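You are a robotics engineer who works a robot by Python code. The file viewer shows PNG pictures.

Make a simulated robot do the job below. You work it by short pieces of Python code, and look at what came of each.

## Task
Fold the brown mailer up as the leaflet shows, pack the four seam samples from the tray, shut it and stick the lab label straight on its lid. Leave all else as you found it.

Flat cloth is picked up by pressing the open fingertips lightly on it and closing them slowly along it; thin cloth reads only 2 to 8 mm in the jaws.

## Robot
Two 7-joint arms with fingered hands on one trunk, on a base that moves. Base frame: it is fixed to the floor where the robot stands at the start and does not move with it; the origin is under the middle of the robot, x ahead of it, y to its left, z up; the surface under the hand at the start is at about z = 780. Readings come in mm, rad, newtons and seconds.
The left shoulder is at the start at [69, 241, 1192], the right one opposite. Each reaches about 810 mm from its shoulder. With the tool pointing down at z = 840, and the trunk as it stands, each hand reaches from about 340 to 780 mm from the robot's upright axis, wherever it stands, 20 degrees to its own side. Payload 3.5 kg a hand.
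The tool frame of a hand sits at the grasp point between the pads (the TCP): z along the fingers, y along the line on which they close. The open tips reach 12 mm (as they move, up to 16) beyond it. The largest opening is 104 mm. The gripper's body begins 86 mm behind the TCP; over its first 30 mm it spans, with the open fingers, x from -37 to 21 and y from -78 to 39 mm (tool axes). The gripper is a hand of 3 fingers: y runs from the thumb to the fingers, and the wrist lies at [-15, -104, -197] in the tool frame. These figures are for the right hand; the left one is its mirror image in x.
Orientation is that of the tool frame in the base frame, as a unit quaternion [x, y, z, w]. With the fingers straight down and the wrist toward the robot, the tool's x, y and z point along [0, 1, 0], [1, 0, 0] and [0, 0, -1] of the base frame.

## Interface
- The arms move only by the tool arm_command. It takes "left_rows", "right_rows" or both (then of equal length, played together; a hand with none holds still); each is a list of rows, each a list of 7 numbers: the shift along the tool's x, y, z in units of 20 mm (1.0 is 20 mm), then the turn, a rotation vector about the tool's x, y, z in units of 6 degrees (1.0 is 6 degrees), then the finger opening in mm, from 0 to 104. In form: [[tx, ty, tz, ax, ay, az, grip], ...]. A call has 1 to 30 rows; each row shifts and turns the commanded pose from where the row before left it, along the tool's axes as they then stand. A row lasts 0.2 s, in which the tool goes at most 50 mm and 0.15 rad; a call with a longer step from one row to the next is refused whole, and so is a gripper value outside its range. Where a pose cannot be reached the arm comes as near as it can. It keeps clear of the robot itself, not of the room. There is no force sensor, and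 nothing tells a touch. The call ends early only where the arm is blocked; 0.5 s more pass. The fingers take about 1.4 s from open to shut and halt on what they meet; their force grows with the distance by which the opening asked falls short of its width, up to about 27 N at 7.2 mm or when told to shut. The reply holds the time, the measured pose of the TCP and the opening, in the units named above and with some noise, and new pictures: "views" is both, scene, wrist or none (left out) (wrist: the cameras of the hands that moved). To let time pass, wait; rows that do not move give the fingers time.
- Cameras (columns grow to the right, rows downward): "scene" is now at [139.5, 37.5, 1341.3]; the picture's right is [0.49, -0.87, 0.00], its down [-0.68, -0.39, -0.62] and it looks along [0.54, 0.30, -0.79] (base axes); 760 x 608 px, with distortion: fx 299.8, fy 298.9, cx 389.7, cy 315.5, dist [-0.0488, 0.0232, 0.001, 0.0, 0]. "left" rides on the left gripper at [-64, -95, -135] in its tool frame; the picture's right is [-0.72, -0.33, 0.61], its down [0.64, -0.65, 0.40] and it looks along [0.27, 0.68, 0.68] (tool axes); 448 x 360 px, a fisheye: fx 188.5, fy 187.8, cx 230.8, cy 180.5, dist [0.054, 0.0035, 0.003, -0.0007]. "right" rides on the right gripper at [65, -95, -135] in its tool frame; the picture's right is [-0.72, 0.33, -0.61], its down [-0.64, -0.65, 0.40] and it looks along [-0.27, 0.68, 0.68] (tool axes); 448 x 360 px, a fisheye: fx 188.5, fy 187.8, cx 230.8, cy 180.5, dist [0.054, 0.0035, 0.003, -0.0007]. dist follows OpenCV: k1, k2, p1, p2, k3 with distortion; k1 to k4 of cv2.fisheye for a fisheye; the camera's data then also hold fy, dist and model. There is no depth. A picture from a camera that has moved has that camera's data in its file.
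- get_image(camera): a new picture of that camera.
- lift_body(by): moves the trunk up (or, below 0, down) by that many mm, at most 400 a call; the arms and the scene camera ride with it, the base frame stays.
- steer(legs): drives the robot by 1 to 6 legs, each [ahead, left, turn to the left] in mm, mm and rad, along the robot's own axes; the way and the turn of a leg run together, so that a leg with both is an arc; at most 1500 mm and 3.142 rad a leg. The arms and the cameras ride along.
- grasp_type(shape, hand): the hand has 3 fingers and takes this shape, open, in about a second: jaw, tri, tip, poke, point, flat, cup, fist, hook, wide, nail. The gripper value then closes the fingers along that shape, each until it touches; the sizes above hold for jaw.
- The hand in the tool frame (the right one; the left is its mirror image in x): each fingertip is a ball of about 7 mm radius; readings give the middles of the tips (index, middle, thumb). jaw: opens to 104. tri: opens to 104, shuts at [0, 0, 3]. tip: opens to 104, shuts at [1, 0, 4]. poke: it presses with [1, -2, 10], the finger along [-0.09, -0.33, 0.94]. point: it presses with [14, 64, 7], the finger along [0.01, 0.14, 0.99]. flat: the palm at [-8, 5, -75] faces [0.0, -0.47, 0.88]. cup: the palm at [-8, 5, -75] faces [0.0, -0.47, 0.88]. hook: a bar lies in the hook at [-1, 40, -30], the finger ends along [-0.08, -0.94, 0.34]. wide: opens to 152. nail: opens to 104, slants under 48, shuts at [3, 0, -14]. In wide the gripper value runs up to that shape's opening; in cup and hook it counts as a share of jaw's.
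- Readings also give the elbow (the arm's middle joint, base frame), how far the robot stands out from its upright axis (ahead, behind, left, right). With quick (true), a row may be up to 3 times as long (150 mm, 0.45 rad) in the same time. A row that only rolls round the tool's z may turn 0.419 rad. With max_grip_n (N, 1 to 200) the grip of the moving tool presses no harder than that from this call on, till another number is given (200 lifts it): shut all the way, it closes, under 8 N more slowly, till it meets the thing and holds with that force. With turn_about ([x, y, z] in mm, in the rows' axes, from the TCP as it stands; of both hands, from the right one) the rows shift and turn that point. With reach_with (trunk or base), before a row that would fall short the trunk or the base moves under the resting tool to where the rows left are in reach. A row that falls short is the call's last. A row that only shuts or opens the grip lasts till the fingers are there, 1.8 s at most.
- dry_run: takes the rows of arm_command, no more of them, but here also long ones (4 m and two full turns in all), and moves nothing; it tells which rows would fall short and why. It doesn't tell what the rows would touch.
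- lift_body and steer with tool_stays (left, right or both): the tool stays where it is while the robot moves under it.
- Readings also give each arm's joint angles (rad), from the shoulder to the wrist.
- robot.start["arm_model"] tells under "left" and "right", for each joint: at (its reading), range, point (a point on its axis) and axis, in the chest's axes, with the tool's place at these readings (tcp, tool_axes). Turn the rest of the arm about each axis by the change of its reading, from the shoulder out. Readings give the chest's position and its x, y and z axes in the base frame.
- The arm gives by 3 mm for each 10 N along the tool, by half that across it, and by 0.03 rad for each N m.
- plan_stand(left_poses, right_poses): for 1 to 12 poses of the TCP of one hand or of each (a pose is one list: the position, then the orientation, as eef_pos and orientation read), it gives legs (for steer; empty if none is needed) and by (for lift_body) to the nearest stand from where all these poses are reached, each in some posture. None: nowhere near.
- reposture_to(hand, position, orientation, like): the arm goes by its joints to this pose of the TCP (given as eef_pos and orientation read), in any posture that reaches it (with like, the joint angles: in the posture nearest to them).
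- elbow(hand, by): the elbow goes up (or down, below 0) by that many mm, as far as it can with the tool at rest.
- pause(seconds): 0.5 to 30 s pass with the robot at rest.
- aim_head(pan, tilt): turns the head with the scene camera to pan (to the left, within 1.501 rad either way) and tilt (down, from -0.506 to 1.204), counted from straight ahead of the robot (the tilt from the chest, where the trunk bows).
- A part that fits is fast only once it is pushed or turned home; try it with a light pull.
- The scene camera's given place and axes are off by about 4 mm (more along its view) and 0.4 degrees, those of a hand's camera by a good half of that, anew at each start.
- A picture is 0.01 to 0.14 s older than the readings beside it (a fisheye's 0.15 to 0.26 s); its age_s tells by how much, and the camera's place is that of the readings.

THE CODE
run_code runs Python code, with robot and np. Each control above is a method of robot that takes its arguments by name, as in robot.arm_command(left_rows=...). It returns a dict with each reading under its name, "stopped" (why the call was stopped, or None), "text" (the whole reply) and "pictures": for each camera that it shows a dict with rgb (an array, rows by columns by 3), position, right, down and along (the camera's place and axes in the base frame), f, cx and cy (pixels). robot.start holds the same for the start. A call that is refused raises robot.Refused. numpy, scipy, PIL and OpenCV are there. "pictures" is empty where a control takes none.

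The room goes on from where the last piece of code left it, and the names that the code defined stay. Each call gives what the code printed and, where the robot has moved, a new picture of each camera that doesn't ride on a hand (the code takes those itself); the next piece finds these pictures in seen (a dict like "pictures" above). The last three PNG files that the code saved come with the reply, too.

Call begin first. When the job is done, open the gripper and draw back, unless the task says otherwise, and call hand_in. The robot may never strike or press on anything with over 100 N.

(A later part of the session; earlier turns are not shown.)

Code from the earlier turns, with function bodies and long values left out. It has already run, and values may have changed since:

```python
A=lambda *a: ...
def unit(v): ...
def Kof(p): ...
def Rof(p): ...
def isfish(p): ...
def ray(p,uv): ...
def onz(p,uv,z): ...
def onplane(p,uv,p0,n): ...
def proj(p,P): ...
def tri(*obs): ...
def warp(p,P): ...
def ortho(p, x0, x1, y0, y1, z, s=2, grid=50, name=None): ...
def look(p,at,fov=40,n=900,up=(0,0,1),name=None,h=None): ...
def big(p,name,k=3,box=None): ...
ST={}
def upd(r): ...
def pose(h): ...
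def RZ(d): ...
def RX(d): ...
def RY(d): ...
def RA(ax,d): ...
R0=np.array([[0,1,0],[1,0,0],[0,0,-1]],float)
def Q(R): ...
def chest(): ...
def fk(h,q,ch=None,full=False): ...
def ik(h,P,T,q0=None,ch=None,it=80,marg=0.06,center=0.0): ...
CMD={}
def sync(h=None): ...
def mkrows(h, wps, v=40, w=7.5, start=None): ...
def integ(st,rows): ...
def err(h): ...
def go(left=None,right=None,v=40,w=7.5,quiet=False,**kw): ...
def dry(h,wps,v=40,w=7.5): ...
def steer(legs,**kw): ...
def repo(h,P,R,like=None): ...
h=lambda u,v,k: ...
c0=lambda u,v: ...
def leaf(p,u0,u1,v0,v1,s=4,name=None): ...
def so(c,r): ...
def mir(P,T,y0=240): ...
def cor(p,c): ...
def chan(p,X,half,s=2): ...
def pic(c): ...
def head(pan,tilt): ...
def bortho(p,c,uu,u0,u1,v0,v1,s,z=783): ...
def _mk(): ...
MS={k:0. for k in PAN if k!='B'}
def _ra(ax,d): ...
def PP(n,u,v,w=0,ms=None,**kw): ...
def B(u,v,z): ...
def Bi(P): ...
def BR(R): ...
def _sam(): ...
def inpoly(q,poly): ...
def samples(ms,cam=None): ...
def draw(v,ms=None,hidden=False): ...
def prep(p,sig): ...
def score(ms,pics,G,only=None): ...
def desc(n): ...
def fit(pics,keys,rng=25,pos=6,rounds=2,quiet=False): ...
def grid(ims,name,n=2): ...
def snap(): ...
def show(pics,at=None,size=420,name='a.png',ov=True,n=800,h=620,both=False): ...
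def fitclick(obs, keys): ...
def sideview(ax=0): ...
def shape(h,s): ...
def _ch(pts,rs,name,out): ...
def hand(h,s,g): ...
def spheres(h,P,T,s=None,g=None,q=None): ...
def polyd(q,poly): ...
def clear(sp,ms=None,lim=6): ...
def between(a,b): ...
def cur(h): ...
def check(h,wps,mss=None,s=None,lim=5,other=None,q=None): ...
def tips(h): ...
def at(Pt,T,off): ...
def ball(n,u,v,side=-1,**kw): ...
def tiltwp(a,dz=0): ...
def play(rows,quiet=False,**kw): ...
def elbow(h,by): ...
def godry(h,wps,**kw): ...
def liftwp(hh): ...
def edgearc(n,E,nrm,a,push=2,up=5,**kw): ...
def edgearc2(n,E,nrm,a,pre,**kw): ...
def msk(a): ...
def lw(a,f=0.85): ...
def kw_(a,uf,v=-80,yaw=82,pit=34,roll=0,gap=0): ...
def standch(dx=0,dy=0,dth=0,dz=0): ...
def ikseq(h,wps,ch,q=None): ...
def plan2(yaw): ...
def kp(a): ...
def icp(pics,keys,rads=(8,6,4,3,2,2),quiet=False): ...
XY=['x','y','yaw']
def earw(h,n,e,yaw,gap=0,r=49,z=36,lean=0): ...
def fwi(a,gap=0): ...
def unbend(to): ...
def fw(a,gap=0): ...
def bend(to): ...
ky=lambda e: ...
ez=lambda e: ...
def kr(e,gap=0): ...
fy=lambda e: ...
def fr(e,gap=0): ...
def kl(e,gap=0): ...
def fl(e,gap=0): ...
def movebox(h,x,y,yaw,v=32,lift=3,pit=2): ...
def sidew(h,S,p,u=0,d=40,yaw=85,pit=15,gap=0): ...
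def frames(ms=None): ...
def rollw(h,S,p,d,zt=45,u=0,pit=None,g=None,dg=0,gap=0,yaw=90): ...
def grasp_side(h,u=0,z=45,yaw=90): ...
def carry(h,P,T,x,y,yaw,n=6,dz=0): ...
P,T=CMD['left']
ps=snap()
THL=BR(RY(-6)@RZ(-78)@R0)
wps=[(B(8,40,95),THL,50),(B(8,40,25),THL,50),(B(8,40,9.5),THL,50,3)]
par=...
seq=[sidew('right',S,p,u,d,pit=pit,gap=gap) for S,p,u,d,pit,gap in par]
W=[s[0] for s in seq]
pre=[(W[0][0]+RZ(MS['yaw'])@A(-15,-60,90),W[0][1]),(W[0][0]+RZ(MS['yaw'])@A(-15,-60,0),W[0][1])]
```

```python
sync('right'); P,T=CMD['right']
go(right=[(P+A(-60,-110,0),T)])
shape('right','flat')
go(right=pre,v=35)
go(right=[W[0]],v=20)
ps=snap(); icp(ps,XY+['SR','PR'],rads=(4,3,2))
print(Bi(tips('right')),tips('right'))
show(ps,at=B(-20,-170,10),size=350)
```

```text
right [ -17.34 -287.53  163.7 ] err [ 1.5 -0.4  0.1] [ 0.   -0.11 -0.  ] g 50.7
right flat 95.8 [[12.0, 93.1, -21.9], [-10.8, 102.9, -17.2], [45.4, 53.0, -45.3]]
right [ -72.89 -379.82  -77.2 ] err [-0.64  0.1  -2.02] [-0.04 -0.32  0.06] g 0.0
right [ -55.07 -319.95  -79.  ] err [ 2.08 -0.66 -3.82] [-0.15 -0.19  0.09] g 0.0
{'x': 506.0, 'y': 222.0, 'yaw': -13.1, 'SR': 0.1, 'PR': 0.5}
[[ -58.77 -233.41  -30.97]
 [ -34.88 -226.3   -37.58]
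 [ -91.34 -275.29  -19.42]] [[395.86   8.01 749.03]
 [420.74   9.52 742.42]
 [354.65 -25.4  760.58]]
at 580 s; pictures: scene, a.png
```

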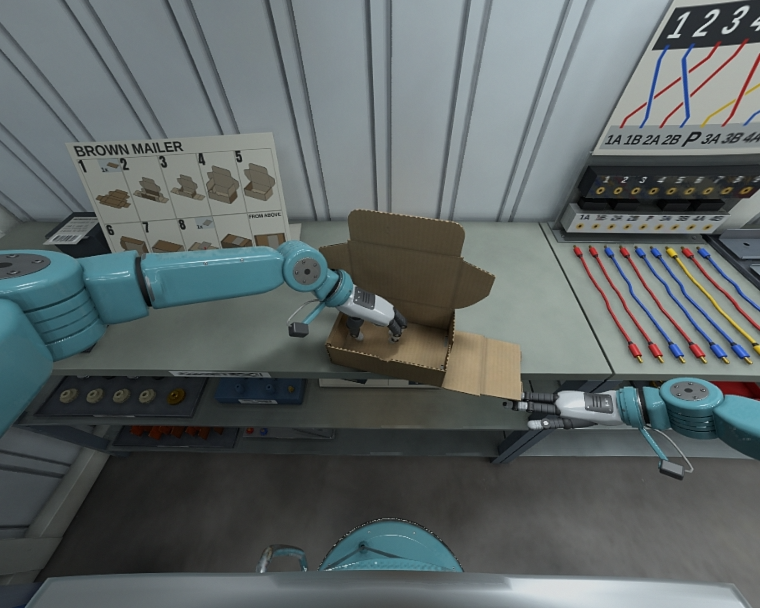

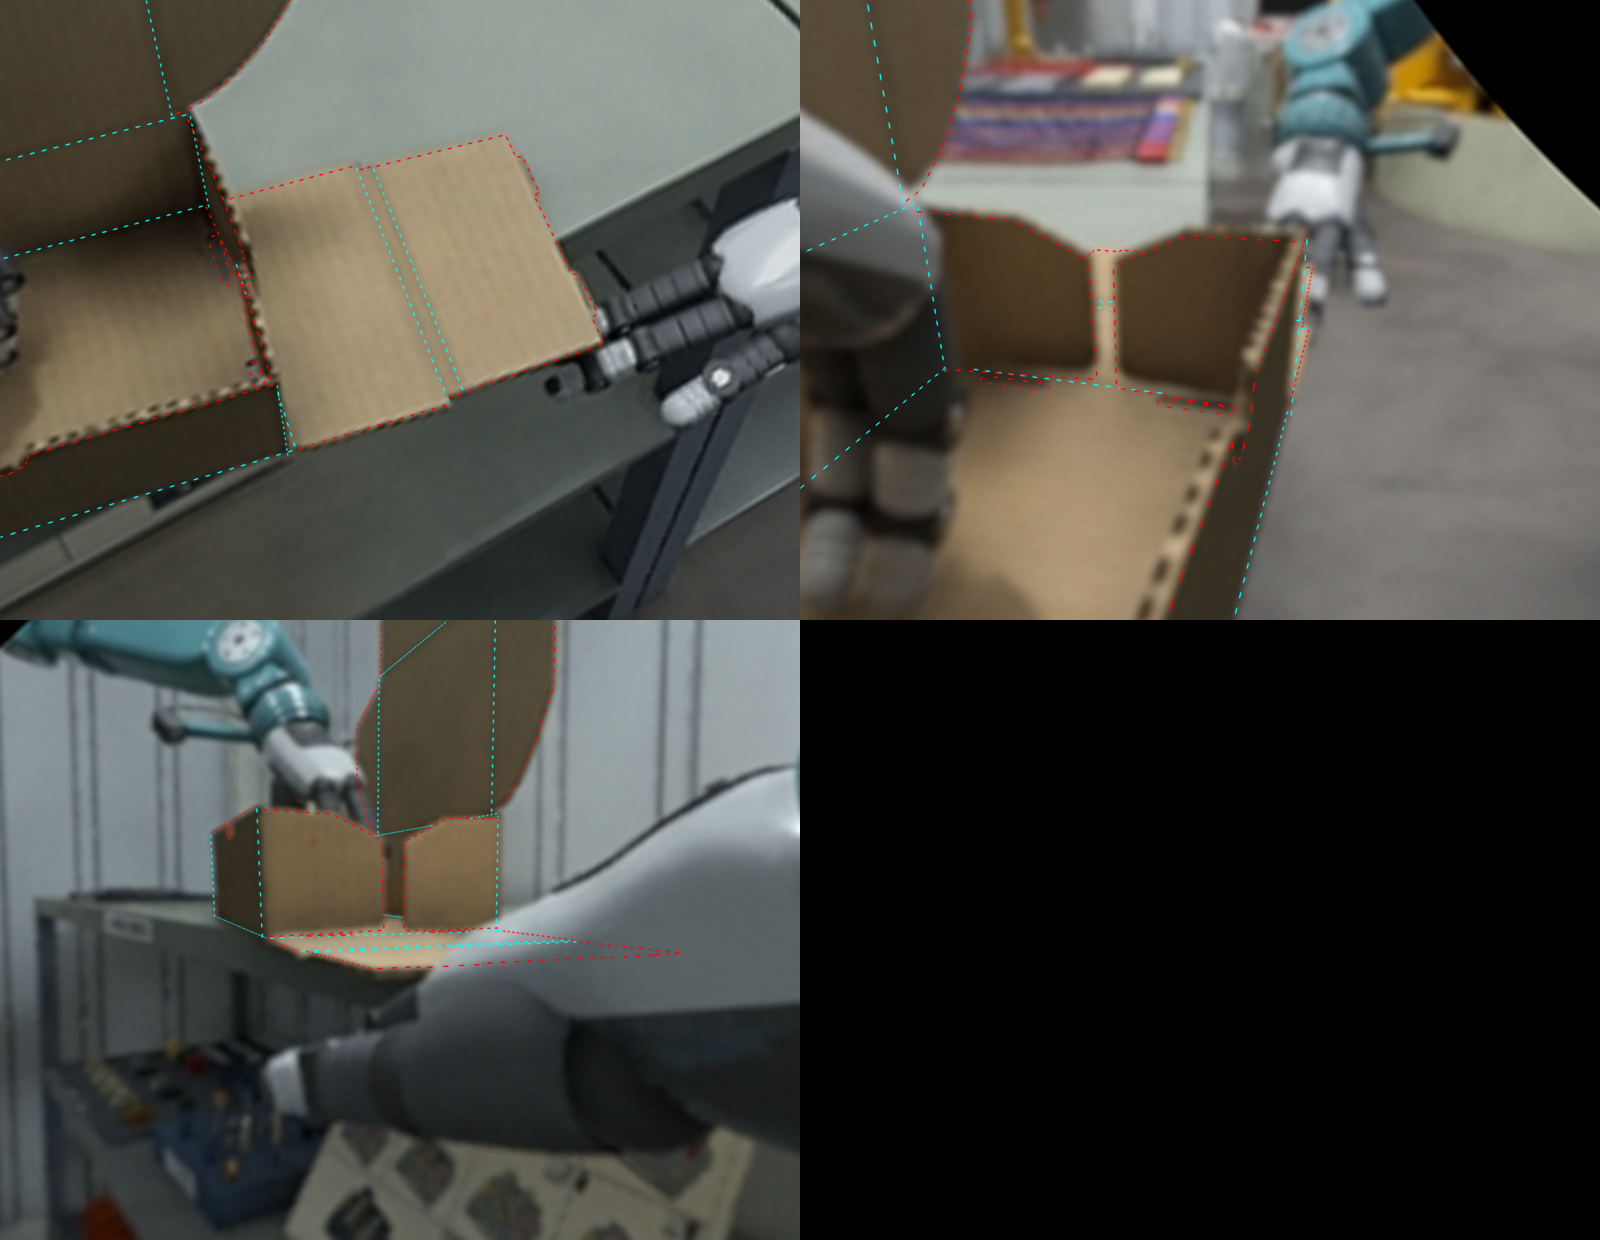

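```python
go(right=W[1:8],v=14,w=4)
MS.update(SR=65,PR=13)
ps=snap(); fit(ps,['SR','PR'],rng=15); icp(ps,XY+['SR','PR','FR','KR'],rads=(4,3,2))
print(Bi(tips('right')))
show(ps,at=B(0,-110,50),size=350)
```

```text
right [  -6.85 -241.05   64.3 ] err [ 1.67 -0.39 -3.43] [-0.06 -0.44  0.04] g 96.0
{'SR': 65.6, 'PR': 11.9}
{'x': 506.5, 'y': 222.1, 'yaw': -12.9, 'SR': 68.8, 'PR': 8.8, 'FR': 89.1, 'KR': 86.4}
[[ -13.17 -153.68  113.16]
 [  12.4  -144.48  113.92]
 [ -45.27 -195.99  123.85]]
at 584 s; pictures: scene, a.png
```

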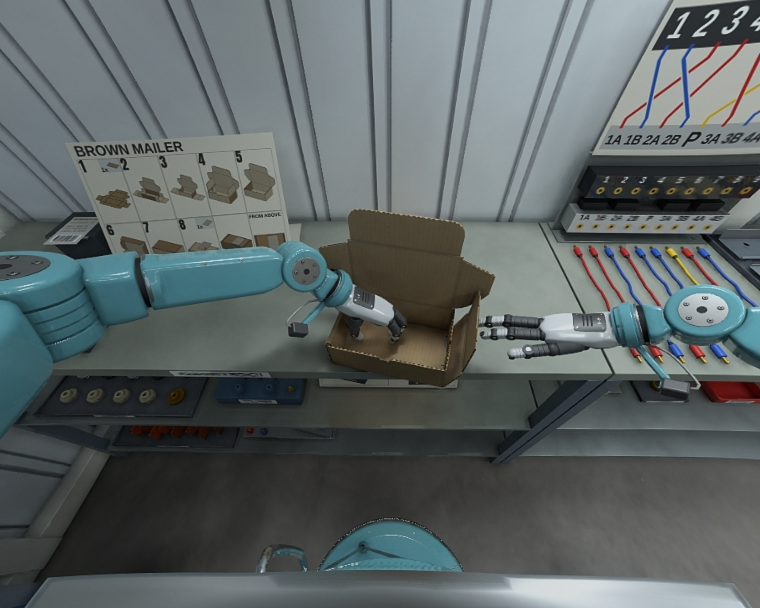

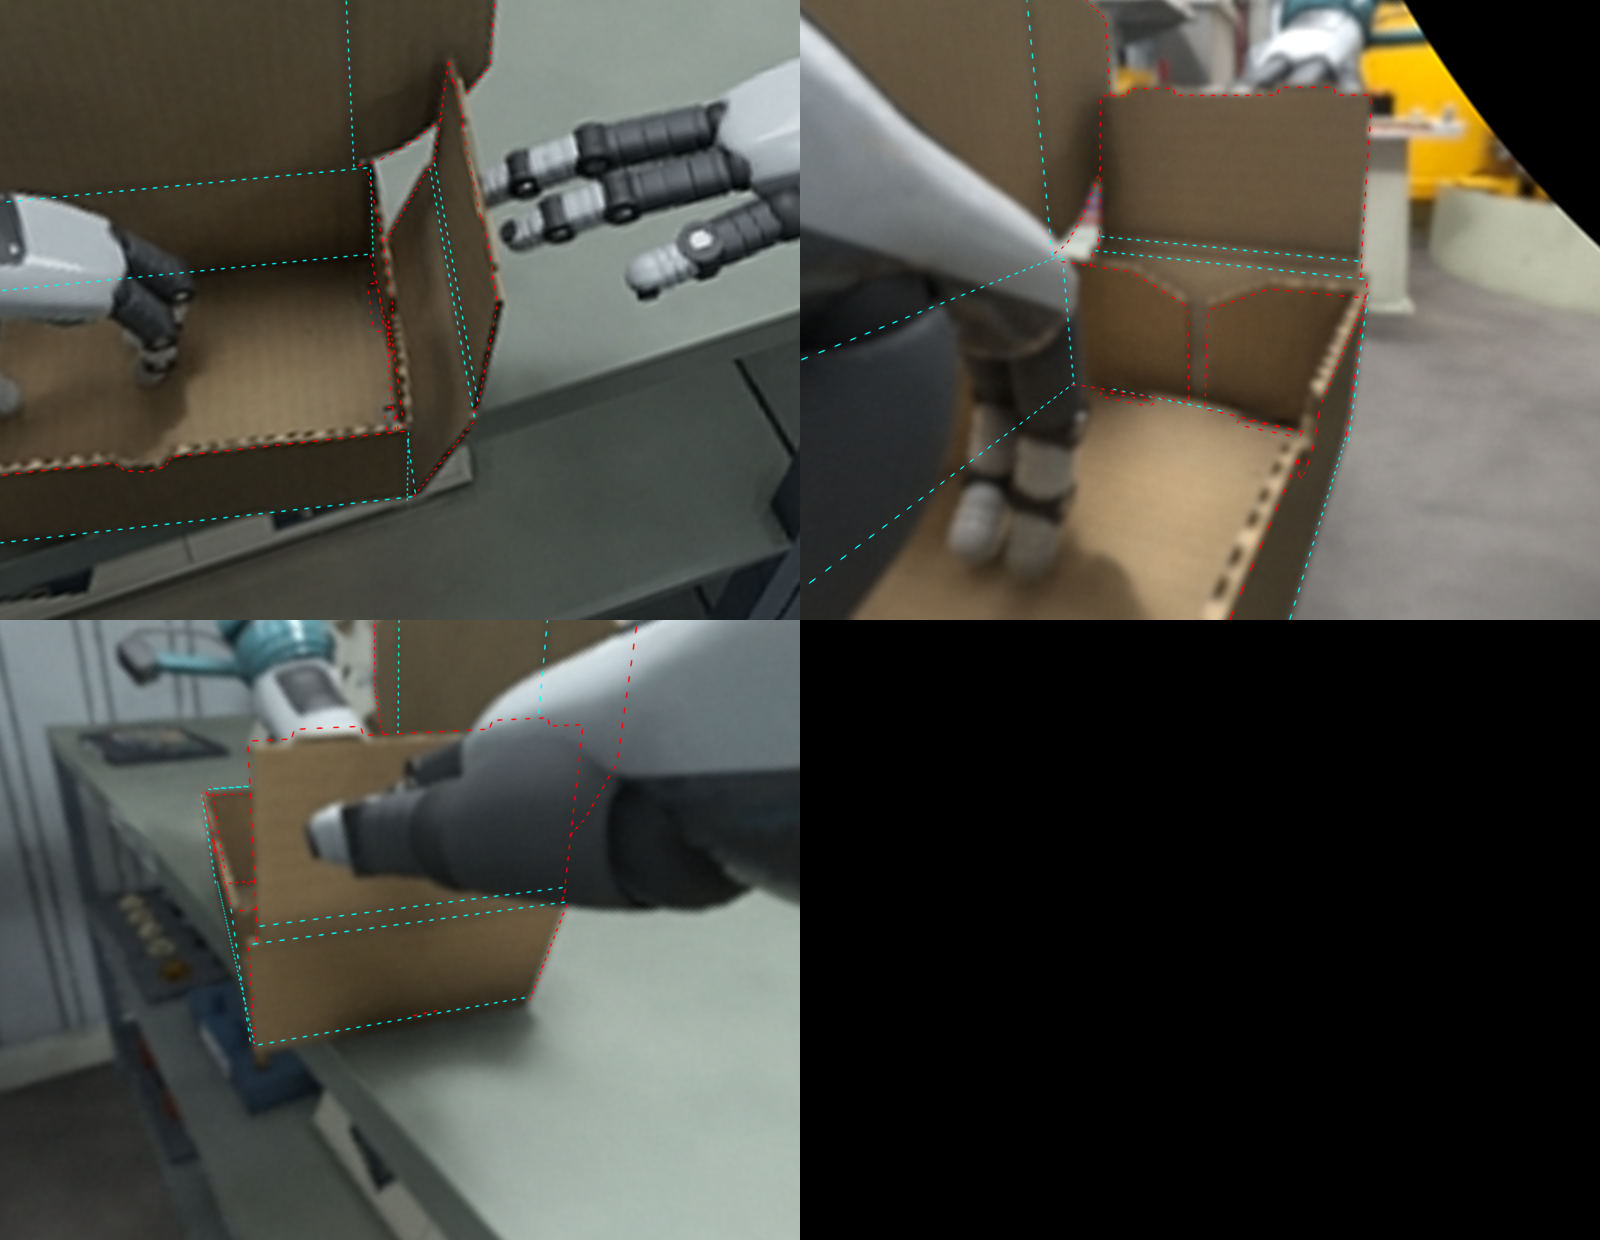

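```python
seq=[sidew('right',S,p,u,d,pit=pit,gap=gap) for S,p,u,d,pit,gap in par]; W=[s[0] for s in seq]
go(right=W[8:12],v=14,w=4)
MS.update(SR=86,PR=44)
ps=snap(); fit(ps,['SR','PR'],rng=10); icp(ps,XY+['SR','PR','F','K'],rads=(4,3,2))
print(Bi(tips('right')))
show(ps,at=B(0,-70,60),size=280)
```

```text
right [  -8.51 -166.32   77.8 ] err [ 1.55 -0.1  -3.16] [ 0.23 -0.23 -0.25] g 96.0
{'SR': 89.9, 'PR': 42.3}
{'x': 506.9, 'y': 222.5, 'yaw': -13.1, 'SR': 90.7, 'PR': 41.5, 'F': 87.6, 'K': 89.3}
[[ -11.95  -67.37   91.02]
 [  12.88  -59.38   85.16]
 [ -43.56 -102.32  117.73]]
at 587 s; pictures: scene, a.png
```

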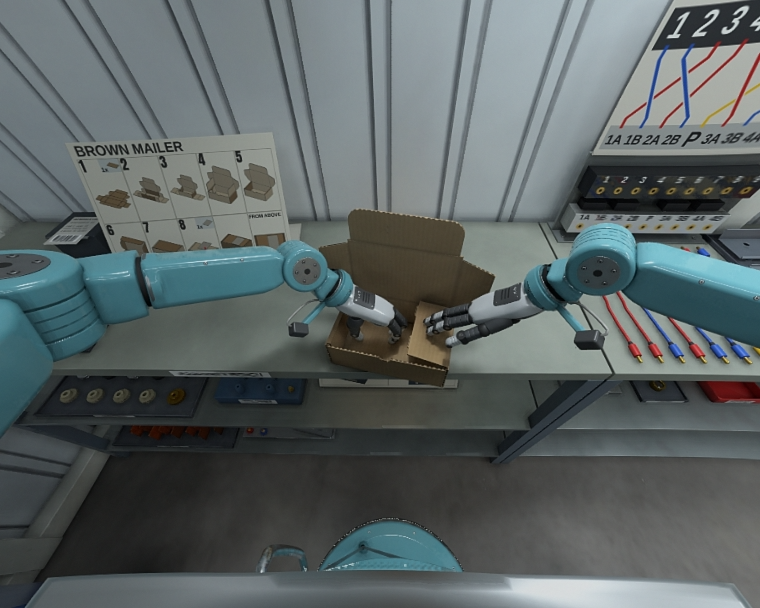

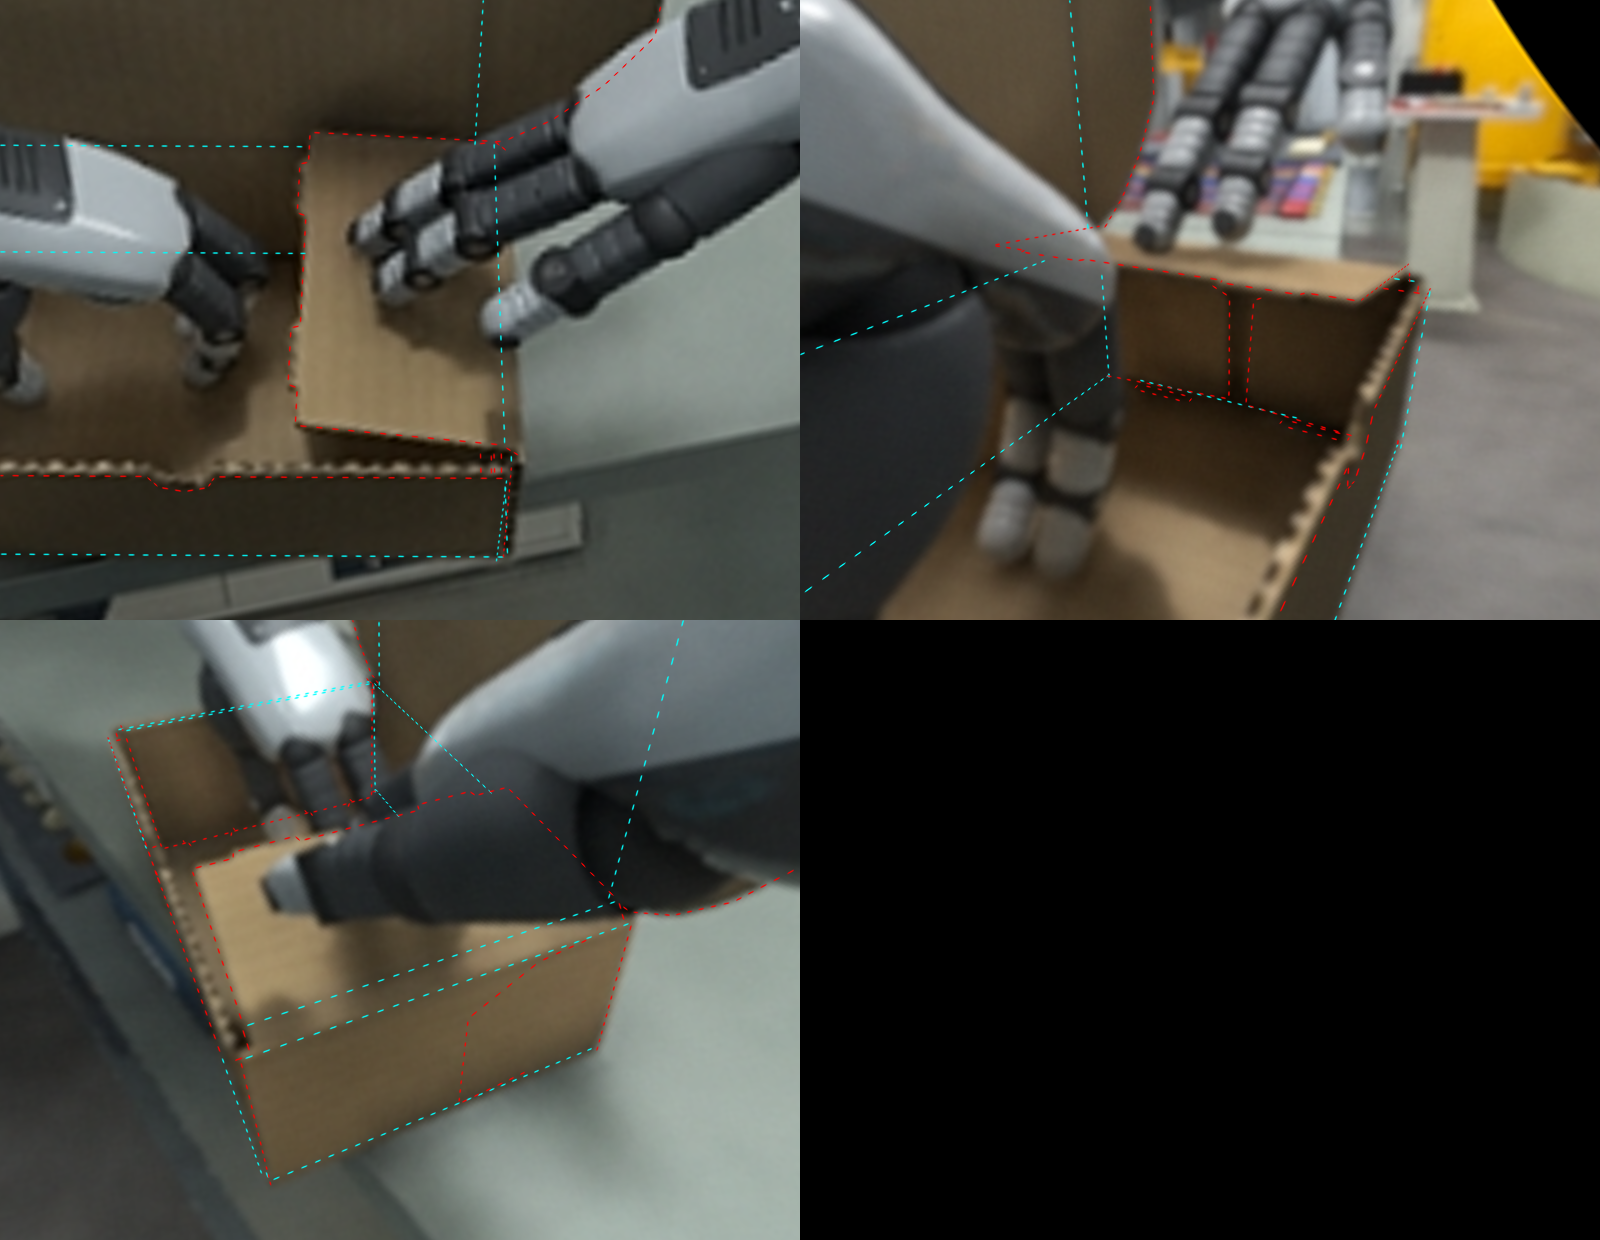

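```python
go(right=[sidew('right',88,57,10,40,pit=-18)[0]],v=10,w=4)
print(Bi(tips('right')))
P,T=CMD['right']; Rz=RZ(MS['yaw'])
go(right=[(P+Rz@A(0,-10,25),T),(P+Rz@A(0,-45,70),T),(P+Rz@A(0,-110,100),T)],v=20)
shape('right','jaw')
MS.update(SR=63,PR=35)
ps=snap(); fit(ps,['SR','PR'],rng=15); icp(ps,XY+['SR','PR'],rads=(4,3,2))
show(ps,at=B(0,-70,60),size=300)
S0,p0=MS['SR'],MS['PR']
seq=[rollw('right',S0,p0,40,pit=40,g=66,gap=30),rollw('right',S0,p0,40,pit=40,g=66,gap=3),rollw('right',75,38,40,pit=42,g=62),rollw('right',85,42,40,pit=40,g=56),rollw('right',90,45,40),rollw('right',90,52,40),rollw('right',90,60,40),rollw('right',90,68,40,zt=43),rollw('right',90,75,38,zt=40,pit=2),rollw('right',90,82,36,zt=38,pit=0),rollw('right',90,90,34,zt=36,pit=0)]
W=[s[0] for s in seq]
check('right',W,[s[1] for s in seq],lim=2); print(dry('right',W))
```

```text
right [  -9.05 -165.61   79.  ] err [ 1.01  0.38 -3.8 ] [ 0.33 -0.48 -0.02] g 96.0
[[-12.56 -65.46  73.41]
 [ 12.17 -58.71  65.82]
 [-43.75 -94.77 106.6 ]]
right [  -9.07 -275.97  179.9 ] err [ 0.91  0.03 -2.9 ] [ 0.17 -0.09  0.04] g 96.0
right jaw 99.7 [[5.7, 59.6, 2.8], [-10.7, 60.2, 3.7], [7.9, -51.5, 4.4]]
{'SR': 62.2, 'PR': 31.4}
{'x': 506.6, 'y': 221.2, 'yaw': -13.2, 'SR': 64.2, 'PR': 30.9}
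0  {} (136.9, 'mtip', 'middle')
1  {} (110.5, 'mtip', 'middle')
2  {'itip-IR': -0.5, 'mtip-IR': 0.3} (79.4, 'mtip', 'middle')
3  {'itip-IR': -0.8, 'mtip-IR': 0.3} (57.6, 'mtip', 'middle')
4  {'ttip-SR': -0.1, 'itip-IR': -1.0, 'mtip-IR': 0.4} (46.2, 'mtip', 'middle')
5  {'ttip-SR': -0.2, 'itip-IR': -1.0, 'mtip-IR': 0.3} (41.1, 'mtip', 'middle')
6  {'ttip-SR': -0.4, 'itip-IR': -1.1, 'mtip-IR': 0.2} (37.4, 'middle', 'middle')
7  {'ttip-SR': -0.4, 'itip-IR': -1.1, 'mtip-IR': 0.1} (35.0, 'middle', 'middle')
8  {'ttip-SR': -0.5, 'itip-IR': -1.1, 'mtip-IR': -0.2} (36.6, 'middle', 'middle')
9  {'ttip-SR': -0.5, 'itip-IR': -1.1, 'mtip-IR': -0.4} (39.3, 'middle', 'middle')
10  {'ttip-SR': -0.5, 'itip-IR': -1.0, 'mtip-IR': -0.8} (45.9, 'middle', 'middle')
every row is in reach
right fingertips at the last pose, as now bent (base frame): [[489.0, 179.0, 812.0], [506.0, 175.0, 811.0], [468.0, 62.0, 813.0]]
at 592 s; pictures: scene, a.png
```

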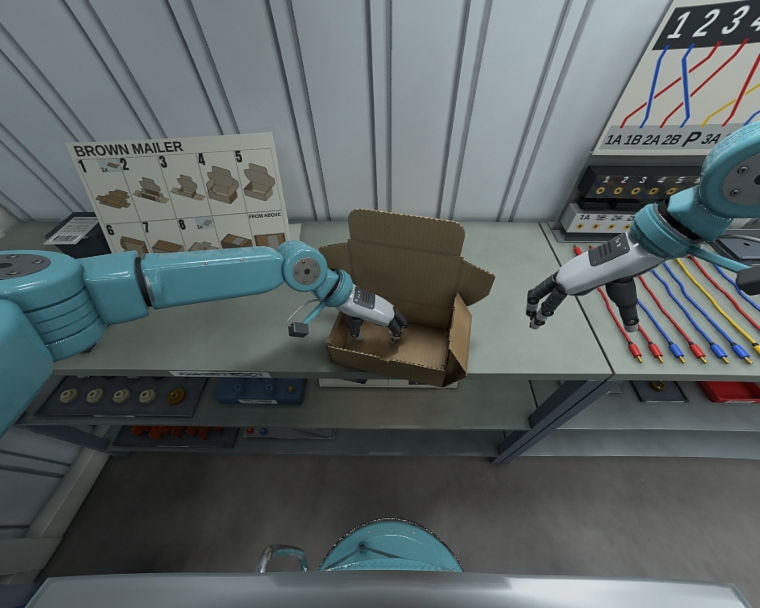

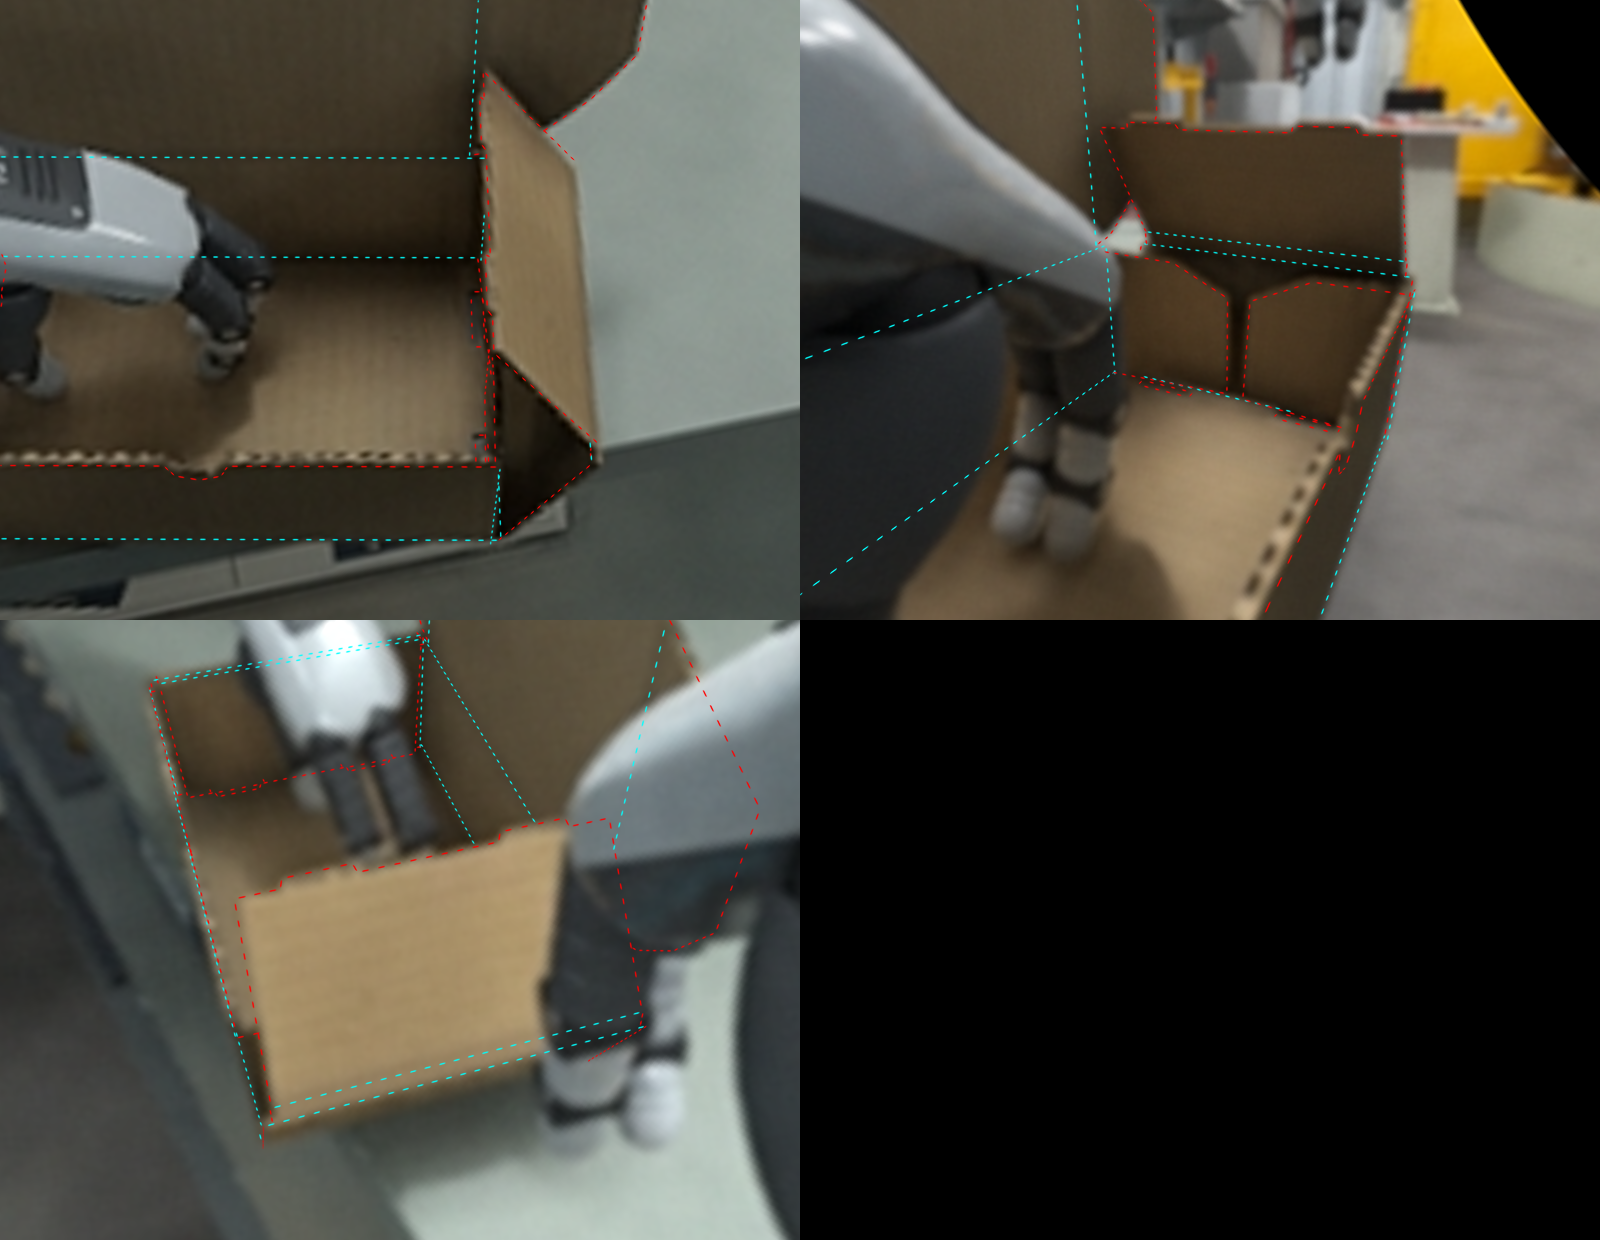

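```python
print(err('right')); sync('right')
go(right=[W[0]],v=30)
go(right=[W[1]+(3,),W[2]+(4,),W[3]+(4,),W[4]+(3,),W[5]+(3,),W[6]+(3,)],v=15,w=4)
print(Bi(tips('right')))
go(right=[W[7]+(3,),W[8]+(3,),W[9]+(3,)],v=15,w=4)
upd(robot.pause(seconds=1)); print(ST['right_grip_width'],Bi(tips('right')).ravel(),err('right')[0])
ps=snap(); MS.update(SR=90,PR=82)
show(ps,at=B(0,-80,30),size=220,ov=False)
```

```text
(array([ 1.21,  0.83, -4.5 ]), array([-0.06,  0.06,  0.01]))
right [  -2.56 -180.56  101.8 ] err [-0.62 -2.35 -0.75] [ 0.13 -0.2  -0.08] g 64.9
right [ -2.09 -91.4   59.1 ] err [ 0.26 -0.69  1.77] [0.12 0.07 0.11] g 42.2
[[  -7.34  -63.17   62.28]
 [   8.86  -63.39   62.4 ]
 [  -2.05 -119.55   49.02]]
right [ -3.01 -99.32  44.7 ] err [-0.4   0.53  2.64] [ 0.1  -0.13 -0.02] g 25.9
20.0 [  -9.    -83.43   41.03    7.5   -82.73   40.53   -3.01 -114.14   43.17] [-0.5   0.53  2.84]
at 602 s; pictures: scene, a.png
```

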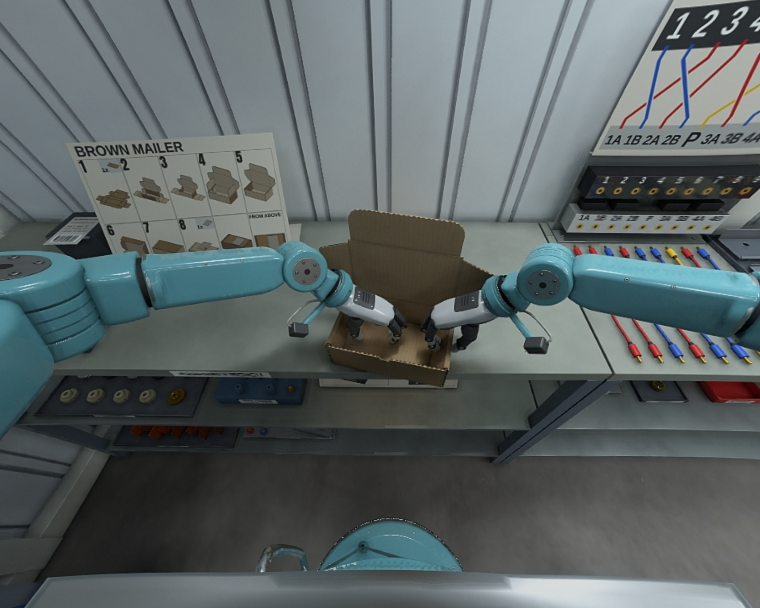

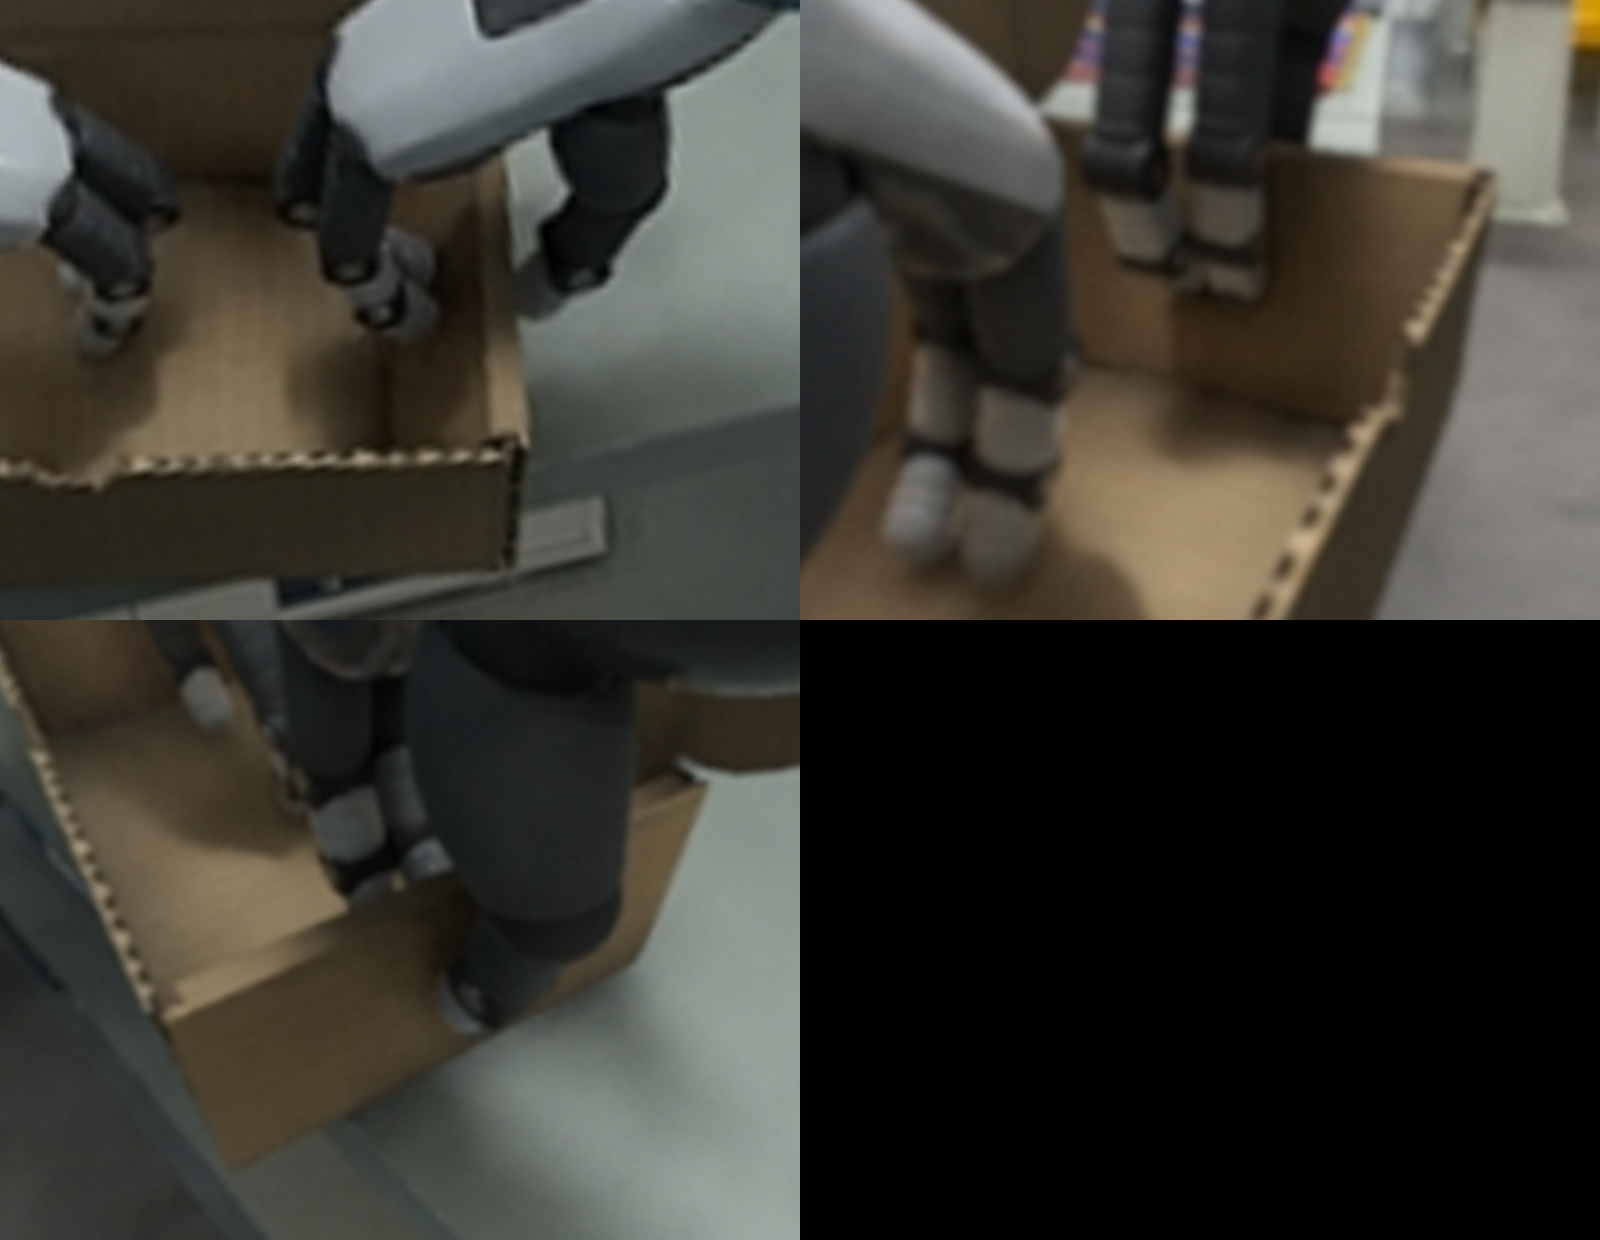

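```python
(P,T,g),m=rollw('right',90,90,36,zt=34,pit=0)
for dz in (5.5,7.5):
    go(right=[(P+A(0,0,dz),T,4,4)],quiet=True)
    upd(robot.pause(seconds=1)); print(dz,ST['right_grip_width'],Bi(tips('right')).ravel(),err('right')[0],err('left')[0])
    if ST['right_grip_width']<11.8: break
ps=snap(); MS.update(SR=90,PR=90)
show(ps[:2],at=B(-10,-80,30),size=200,both=True)
```

```text
5.5 15.7 [  -8.76  -88.95   41.08    8.94  -88.42   40.84   -2.62 -116.36   43.02] [-0.11  0.16  1.9 ] [ 0.17 -0.67  6.3 ]
7.5 15.6 [  -9.37  -88.58   40.89    8.33  -88.05   40.61   -3.23 -115.98   42.83] [-0.61  0.66 -0.3 ] [ 0.17 -2.47  6.8 ]
at 607 s; pictures: scene, a.png
```

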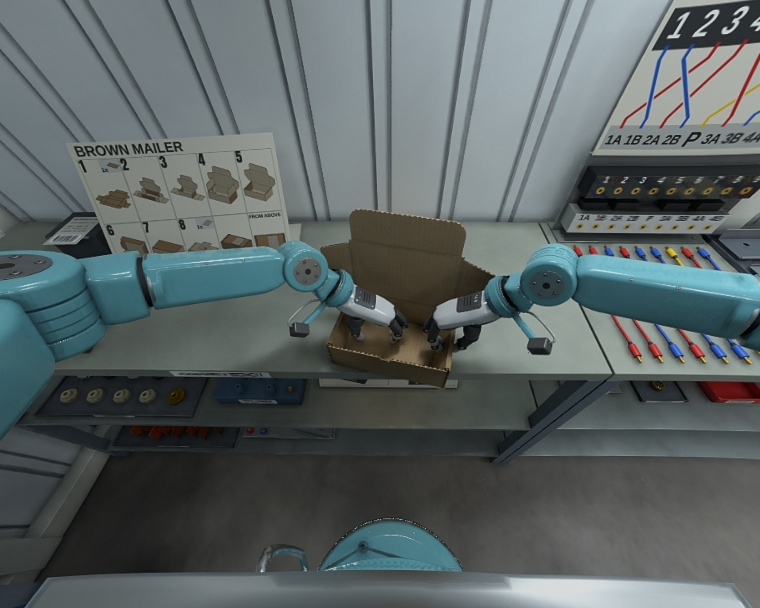

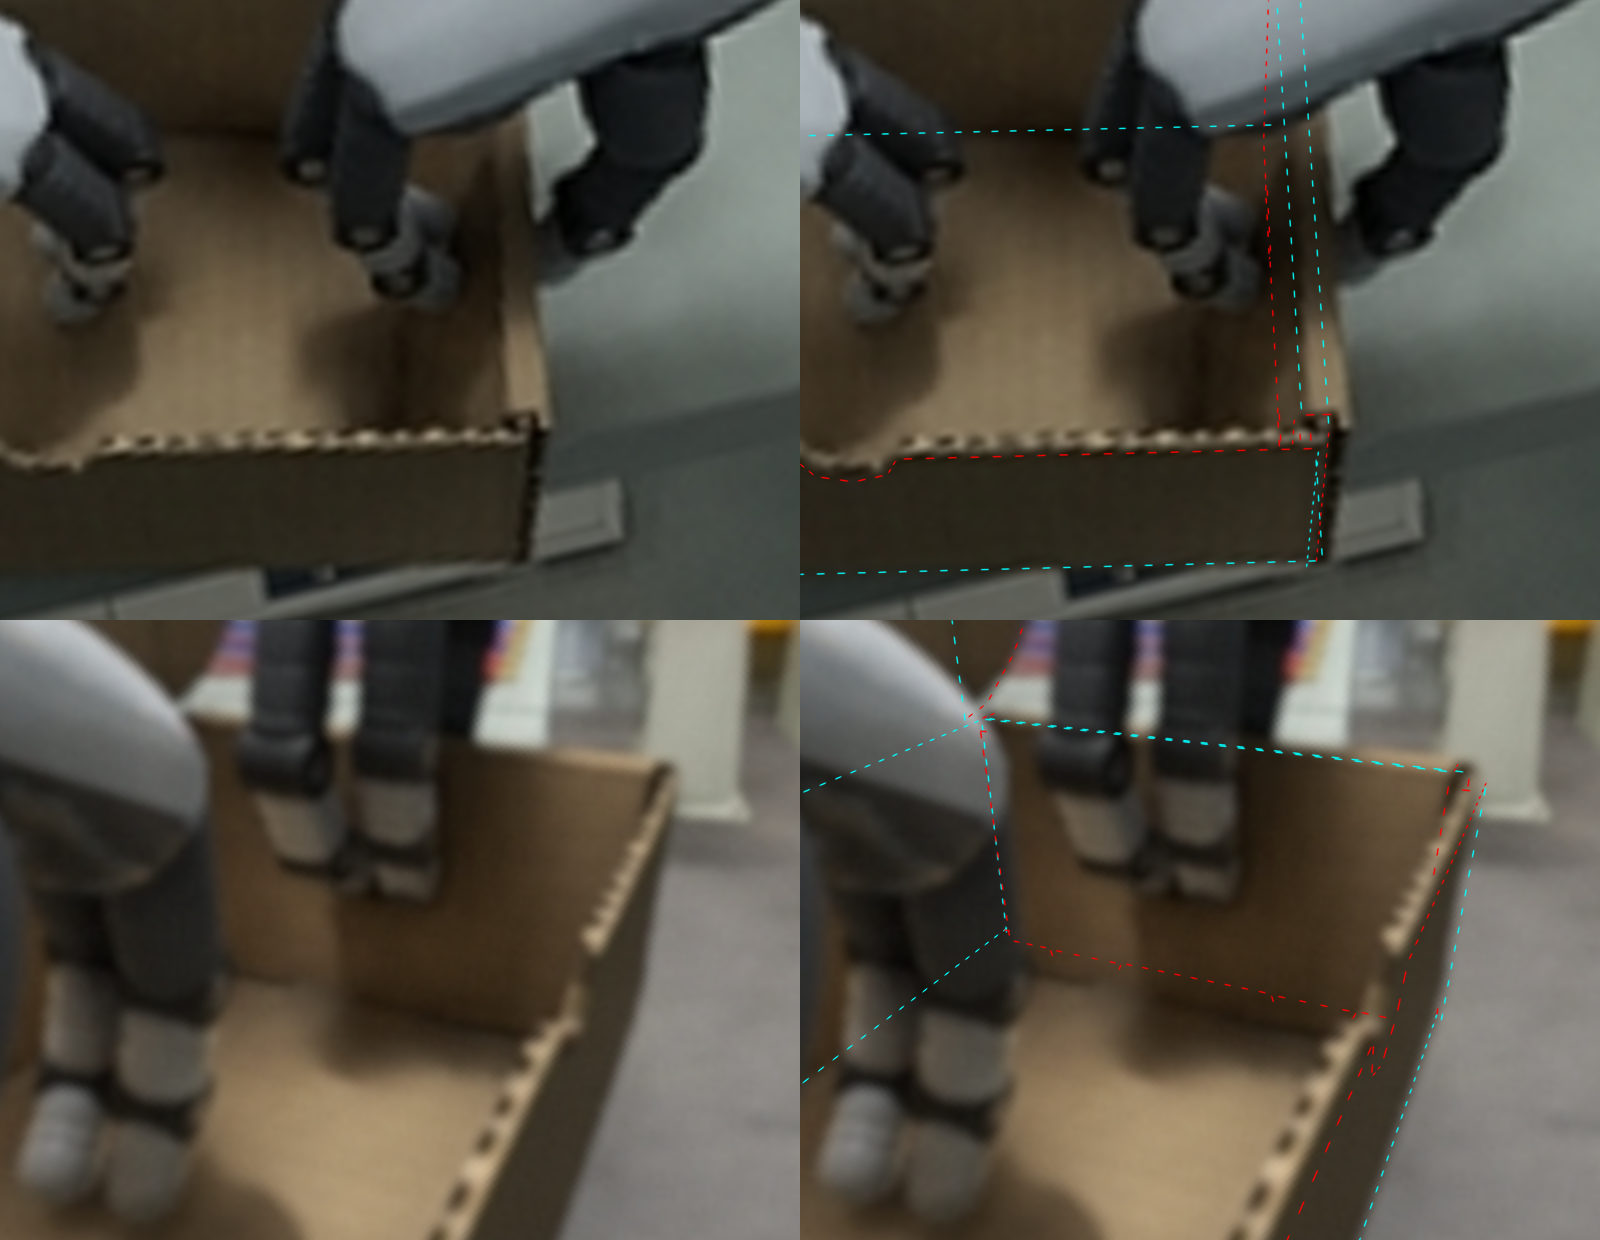

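```python
for dz in (9.5,11.5,13):
    go(right=[(P+A(0,0,dz),T,4,2)],quiet=True)
    upd(robot.pause(seconds=1)); print(dz,ST['right_grip_width'],Bi(tips('right')).ravel(),err('right')[0],err('left')[0])
    if ST['right_grip_width']<11.8: break
ps=snap()
show(ps[:2],at=B(-10,-80,30),size=200,both=True)
```

```text
9.5 14.6 [  -8.56  -90.85   43.1     9.04  -90.19   43.     -2.82 -115.06   43.8 ] [ 0.79  0.26 -0.7 ] [ 0.07 -2.57  7.2 ]
11.5 13.8 [ -10.    -95.43   44.57    8.6   -94.54   44.81   -3.41 -115.13   45.22] [-0.51 -0.84 -2.1 ] [ 0.47 -1.57  8.  ]
13 10.9 [ -10.46  -94.53   48.05    7.24  -95.13   48.33   -3.47 -114.43   48.51] [-0.41 -0.14 -0.3 ] [-0.33 -1.47  7.9 ]
at 613 s; pictures: scene, a.png
```

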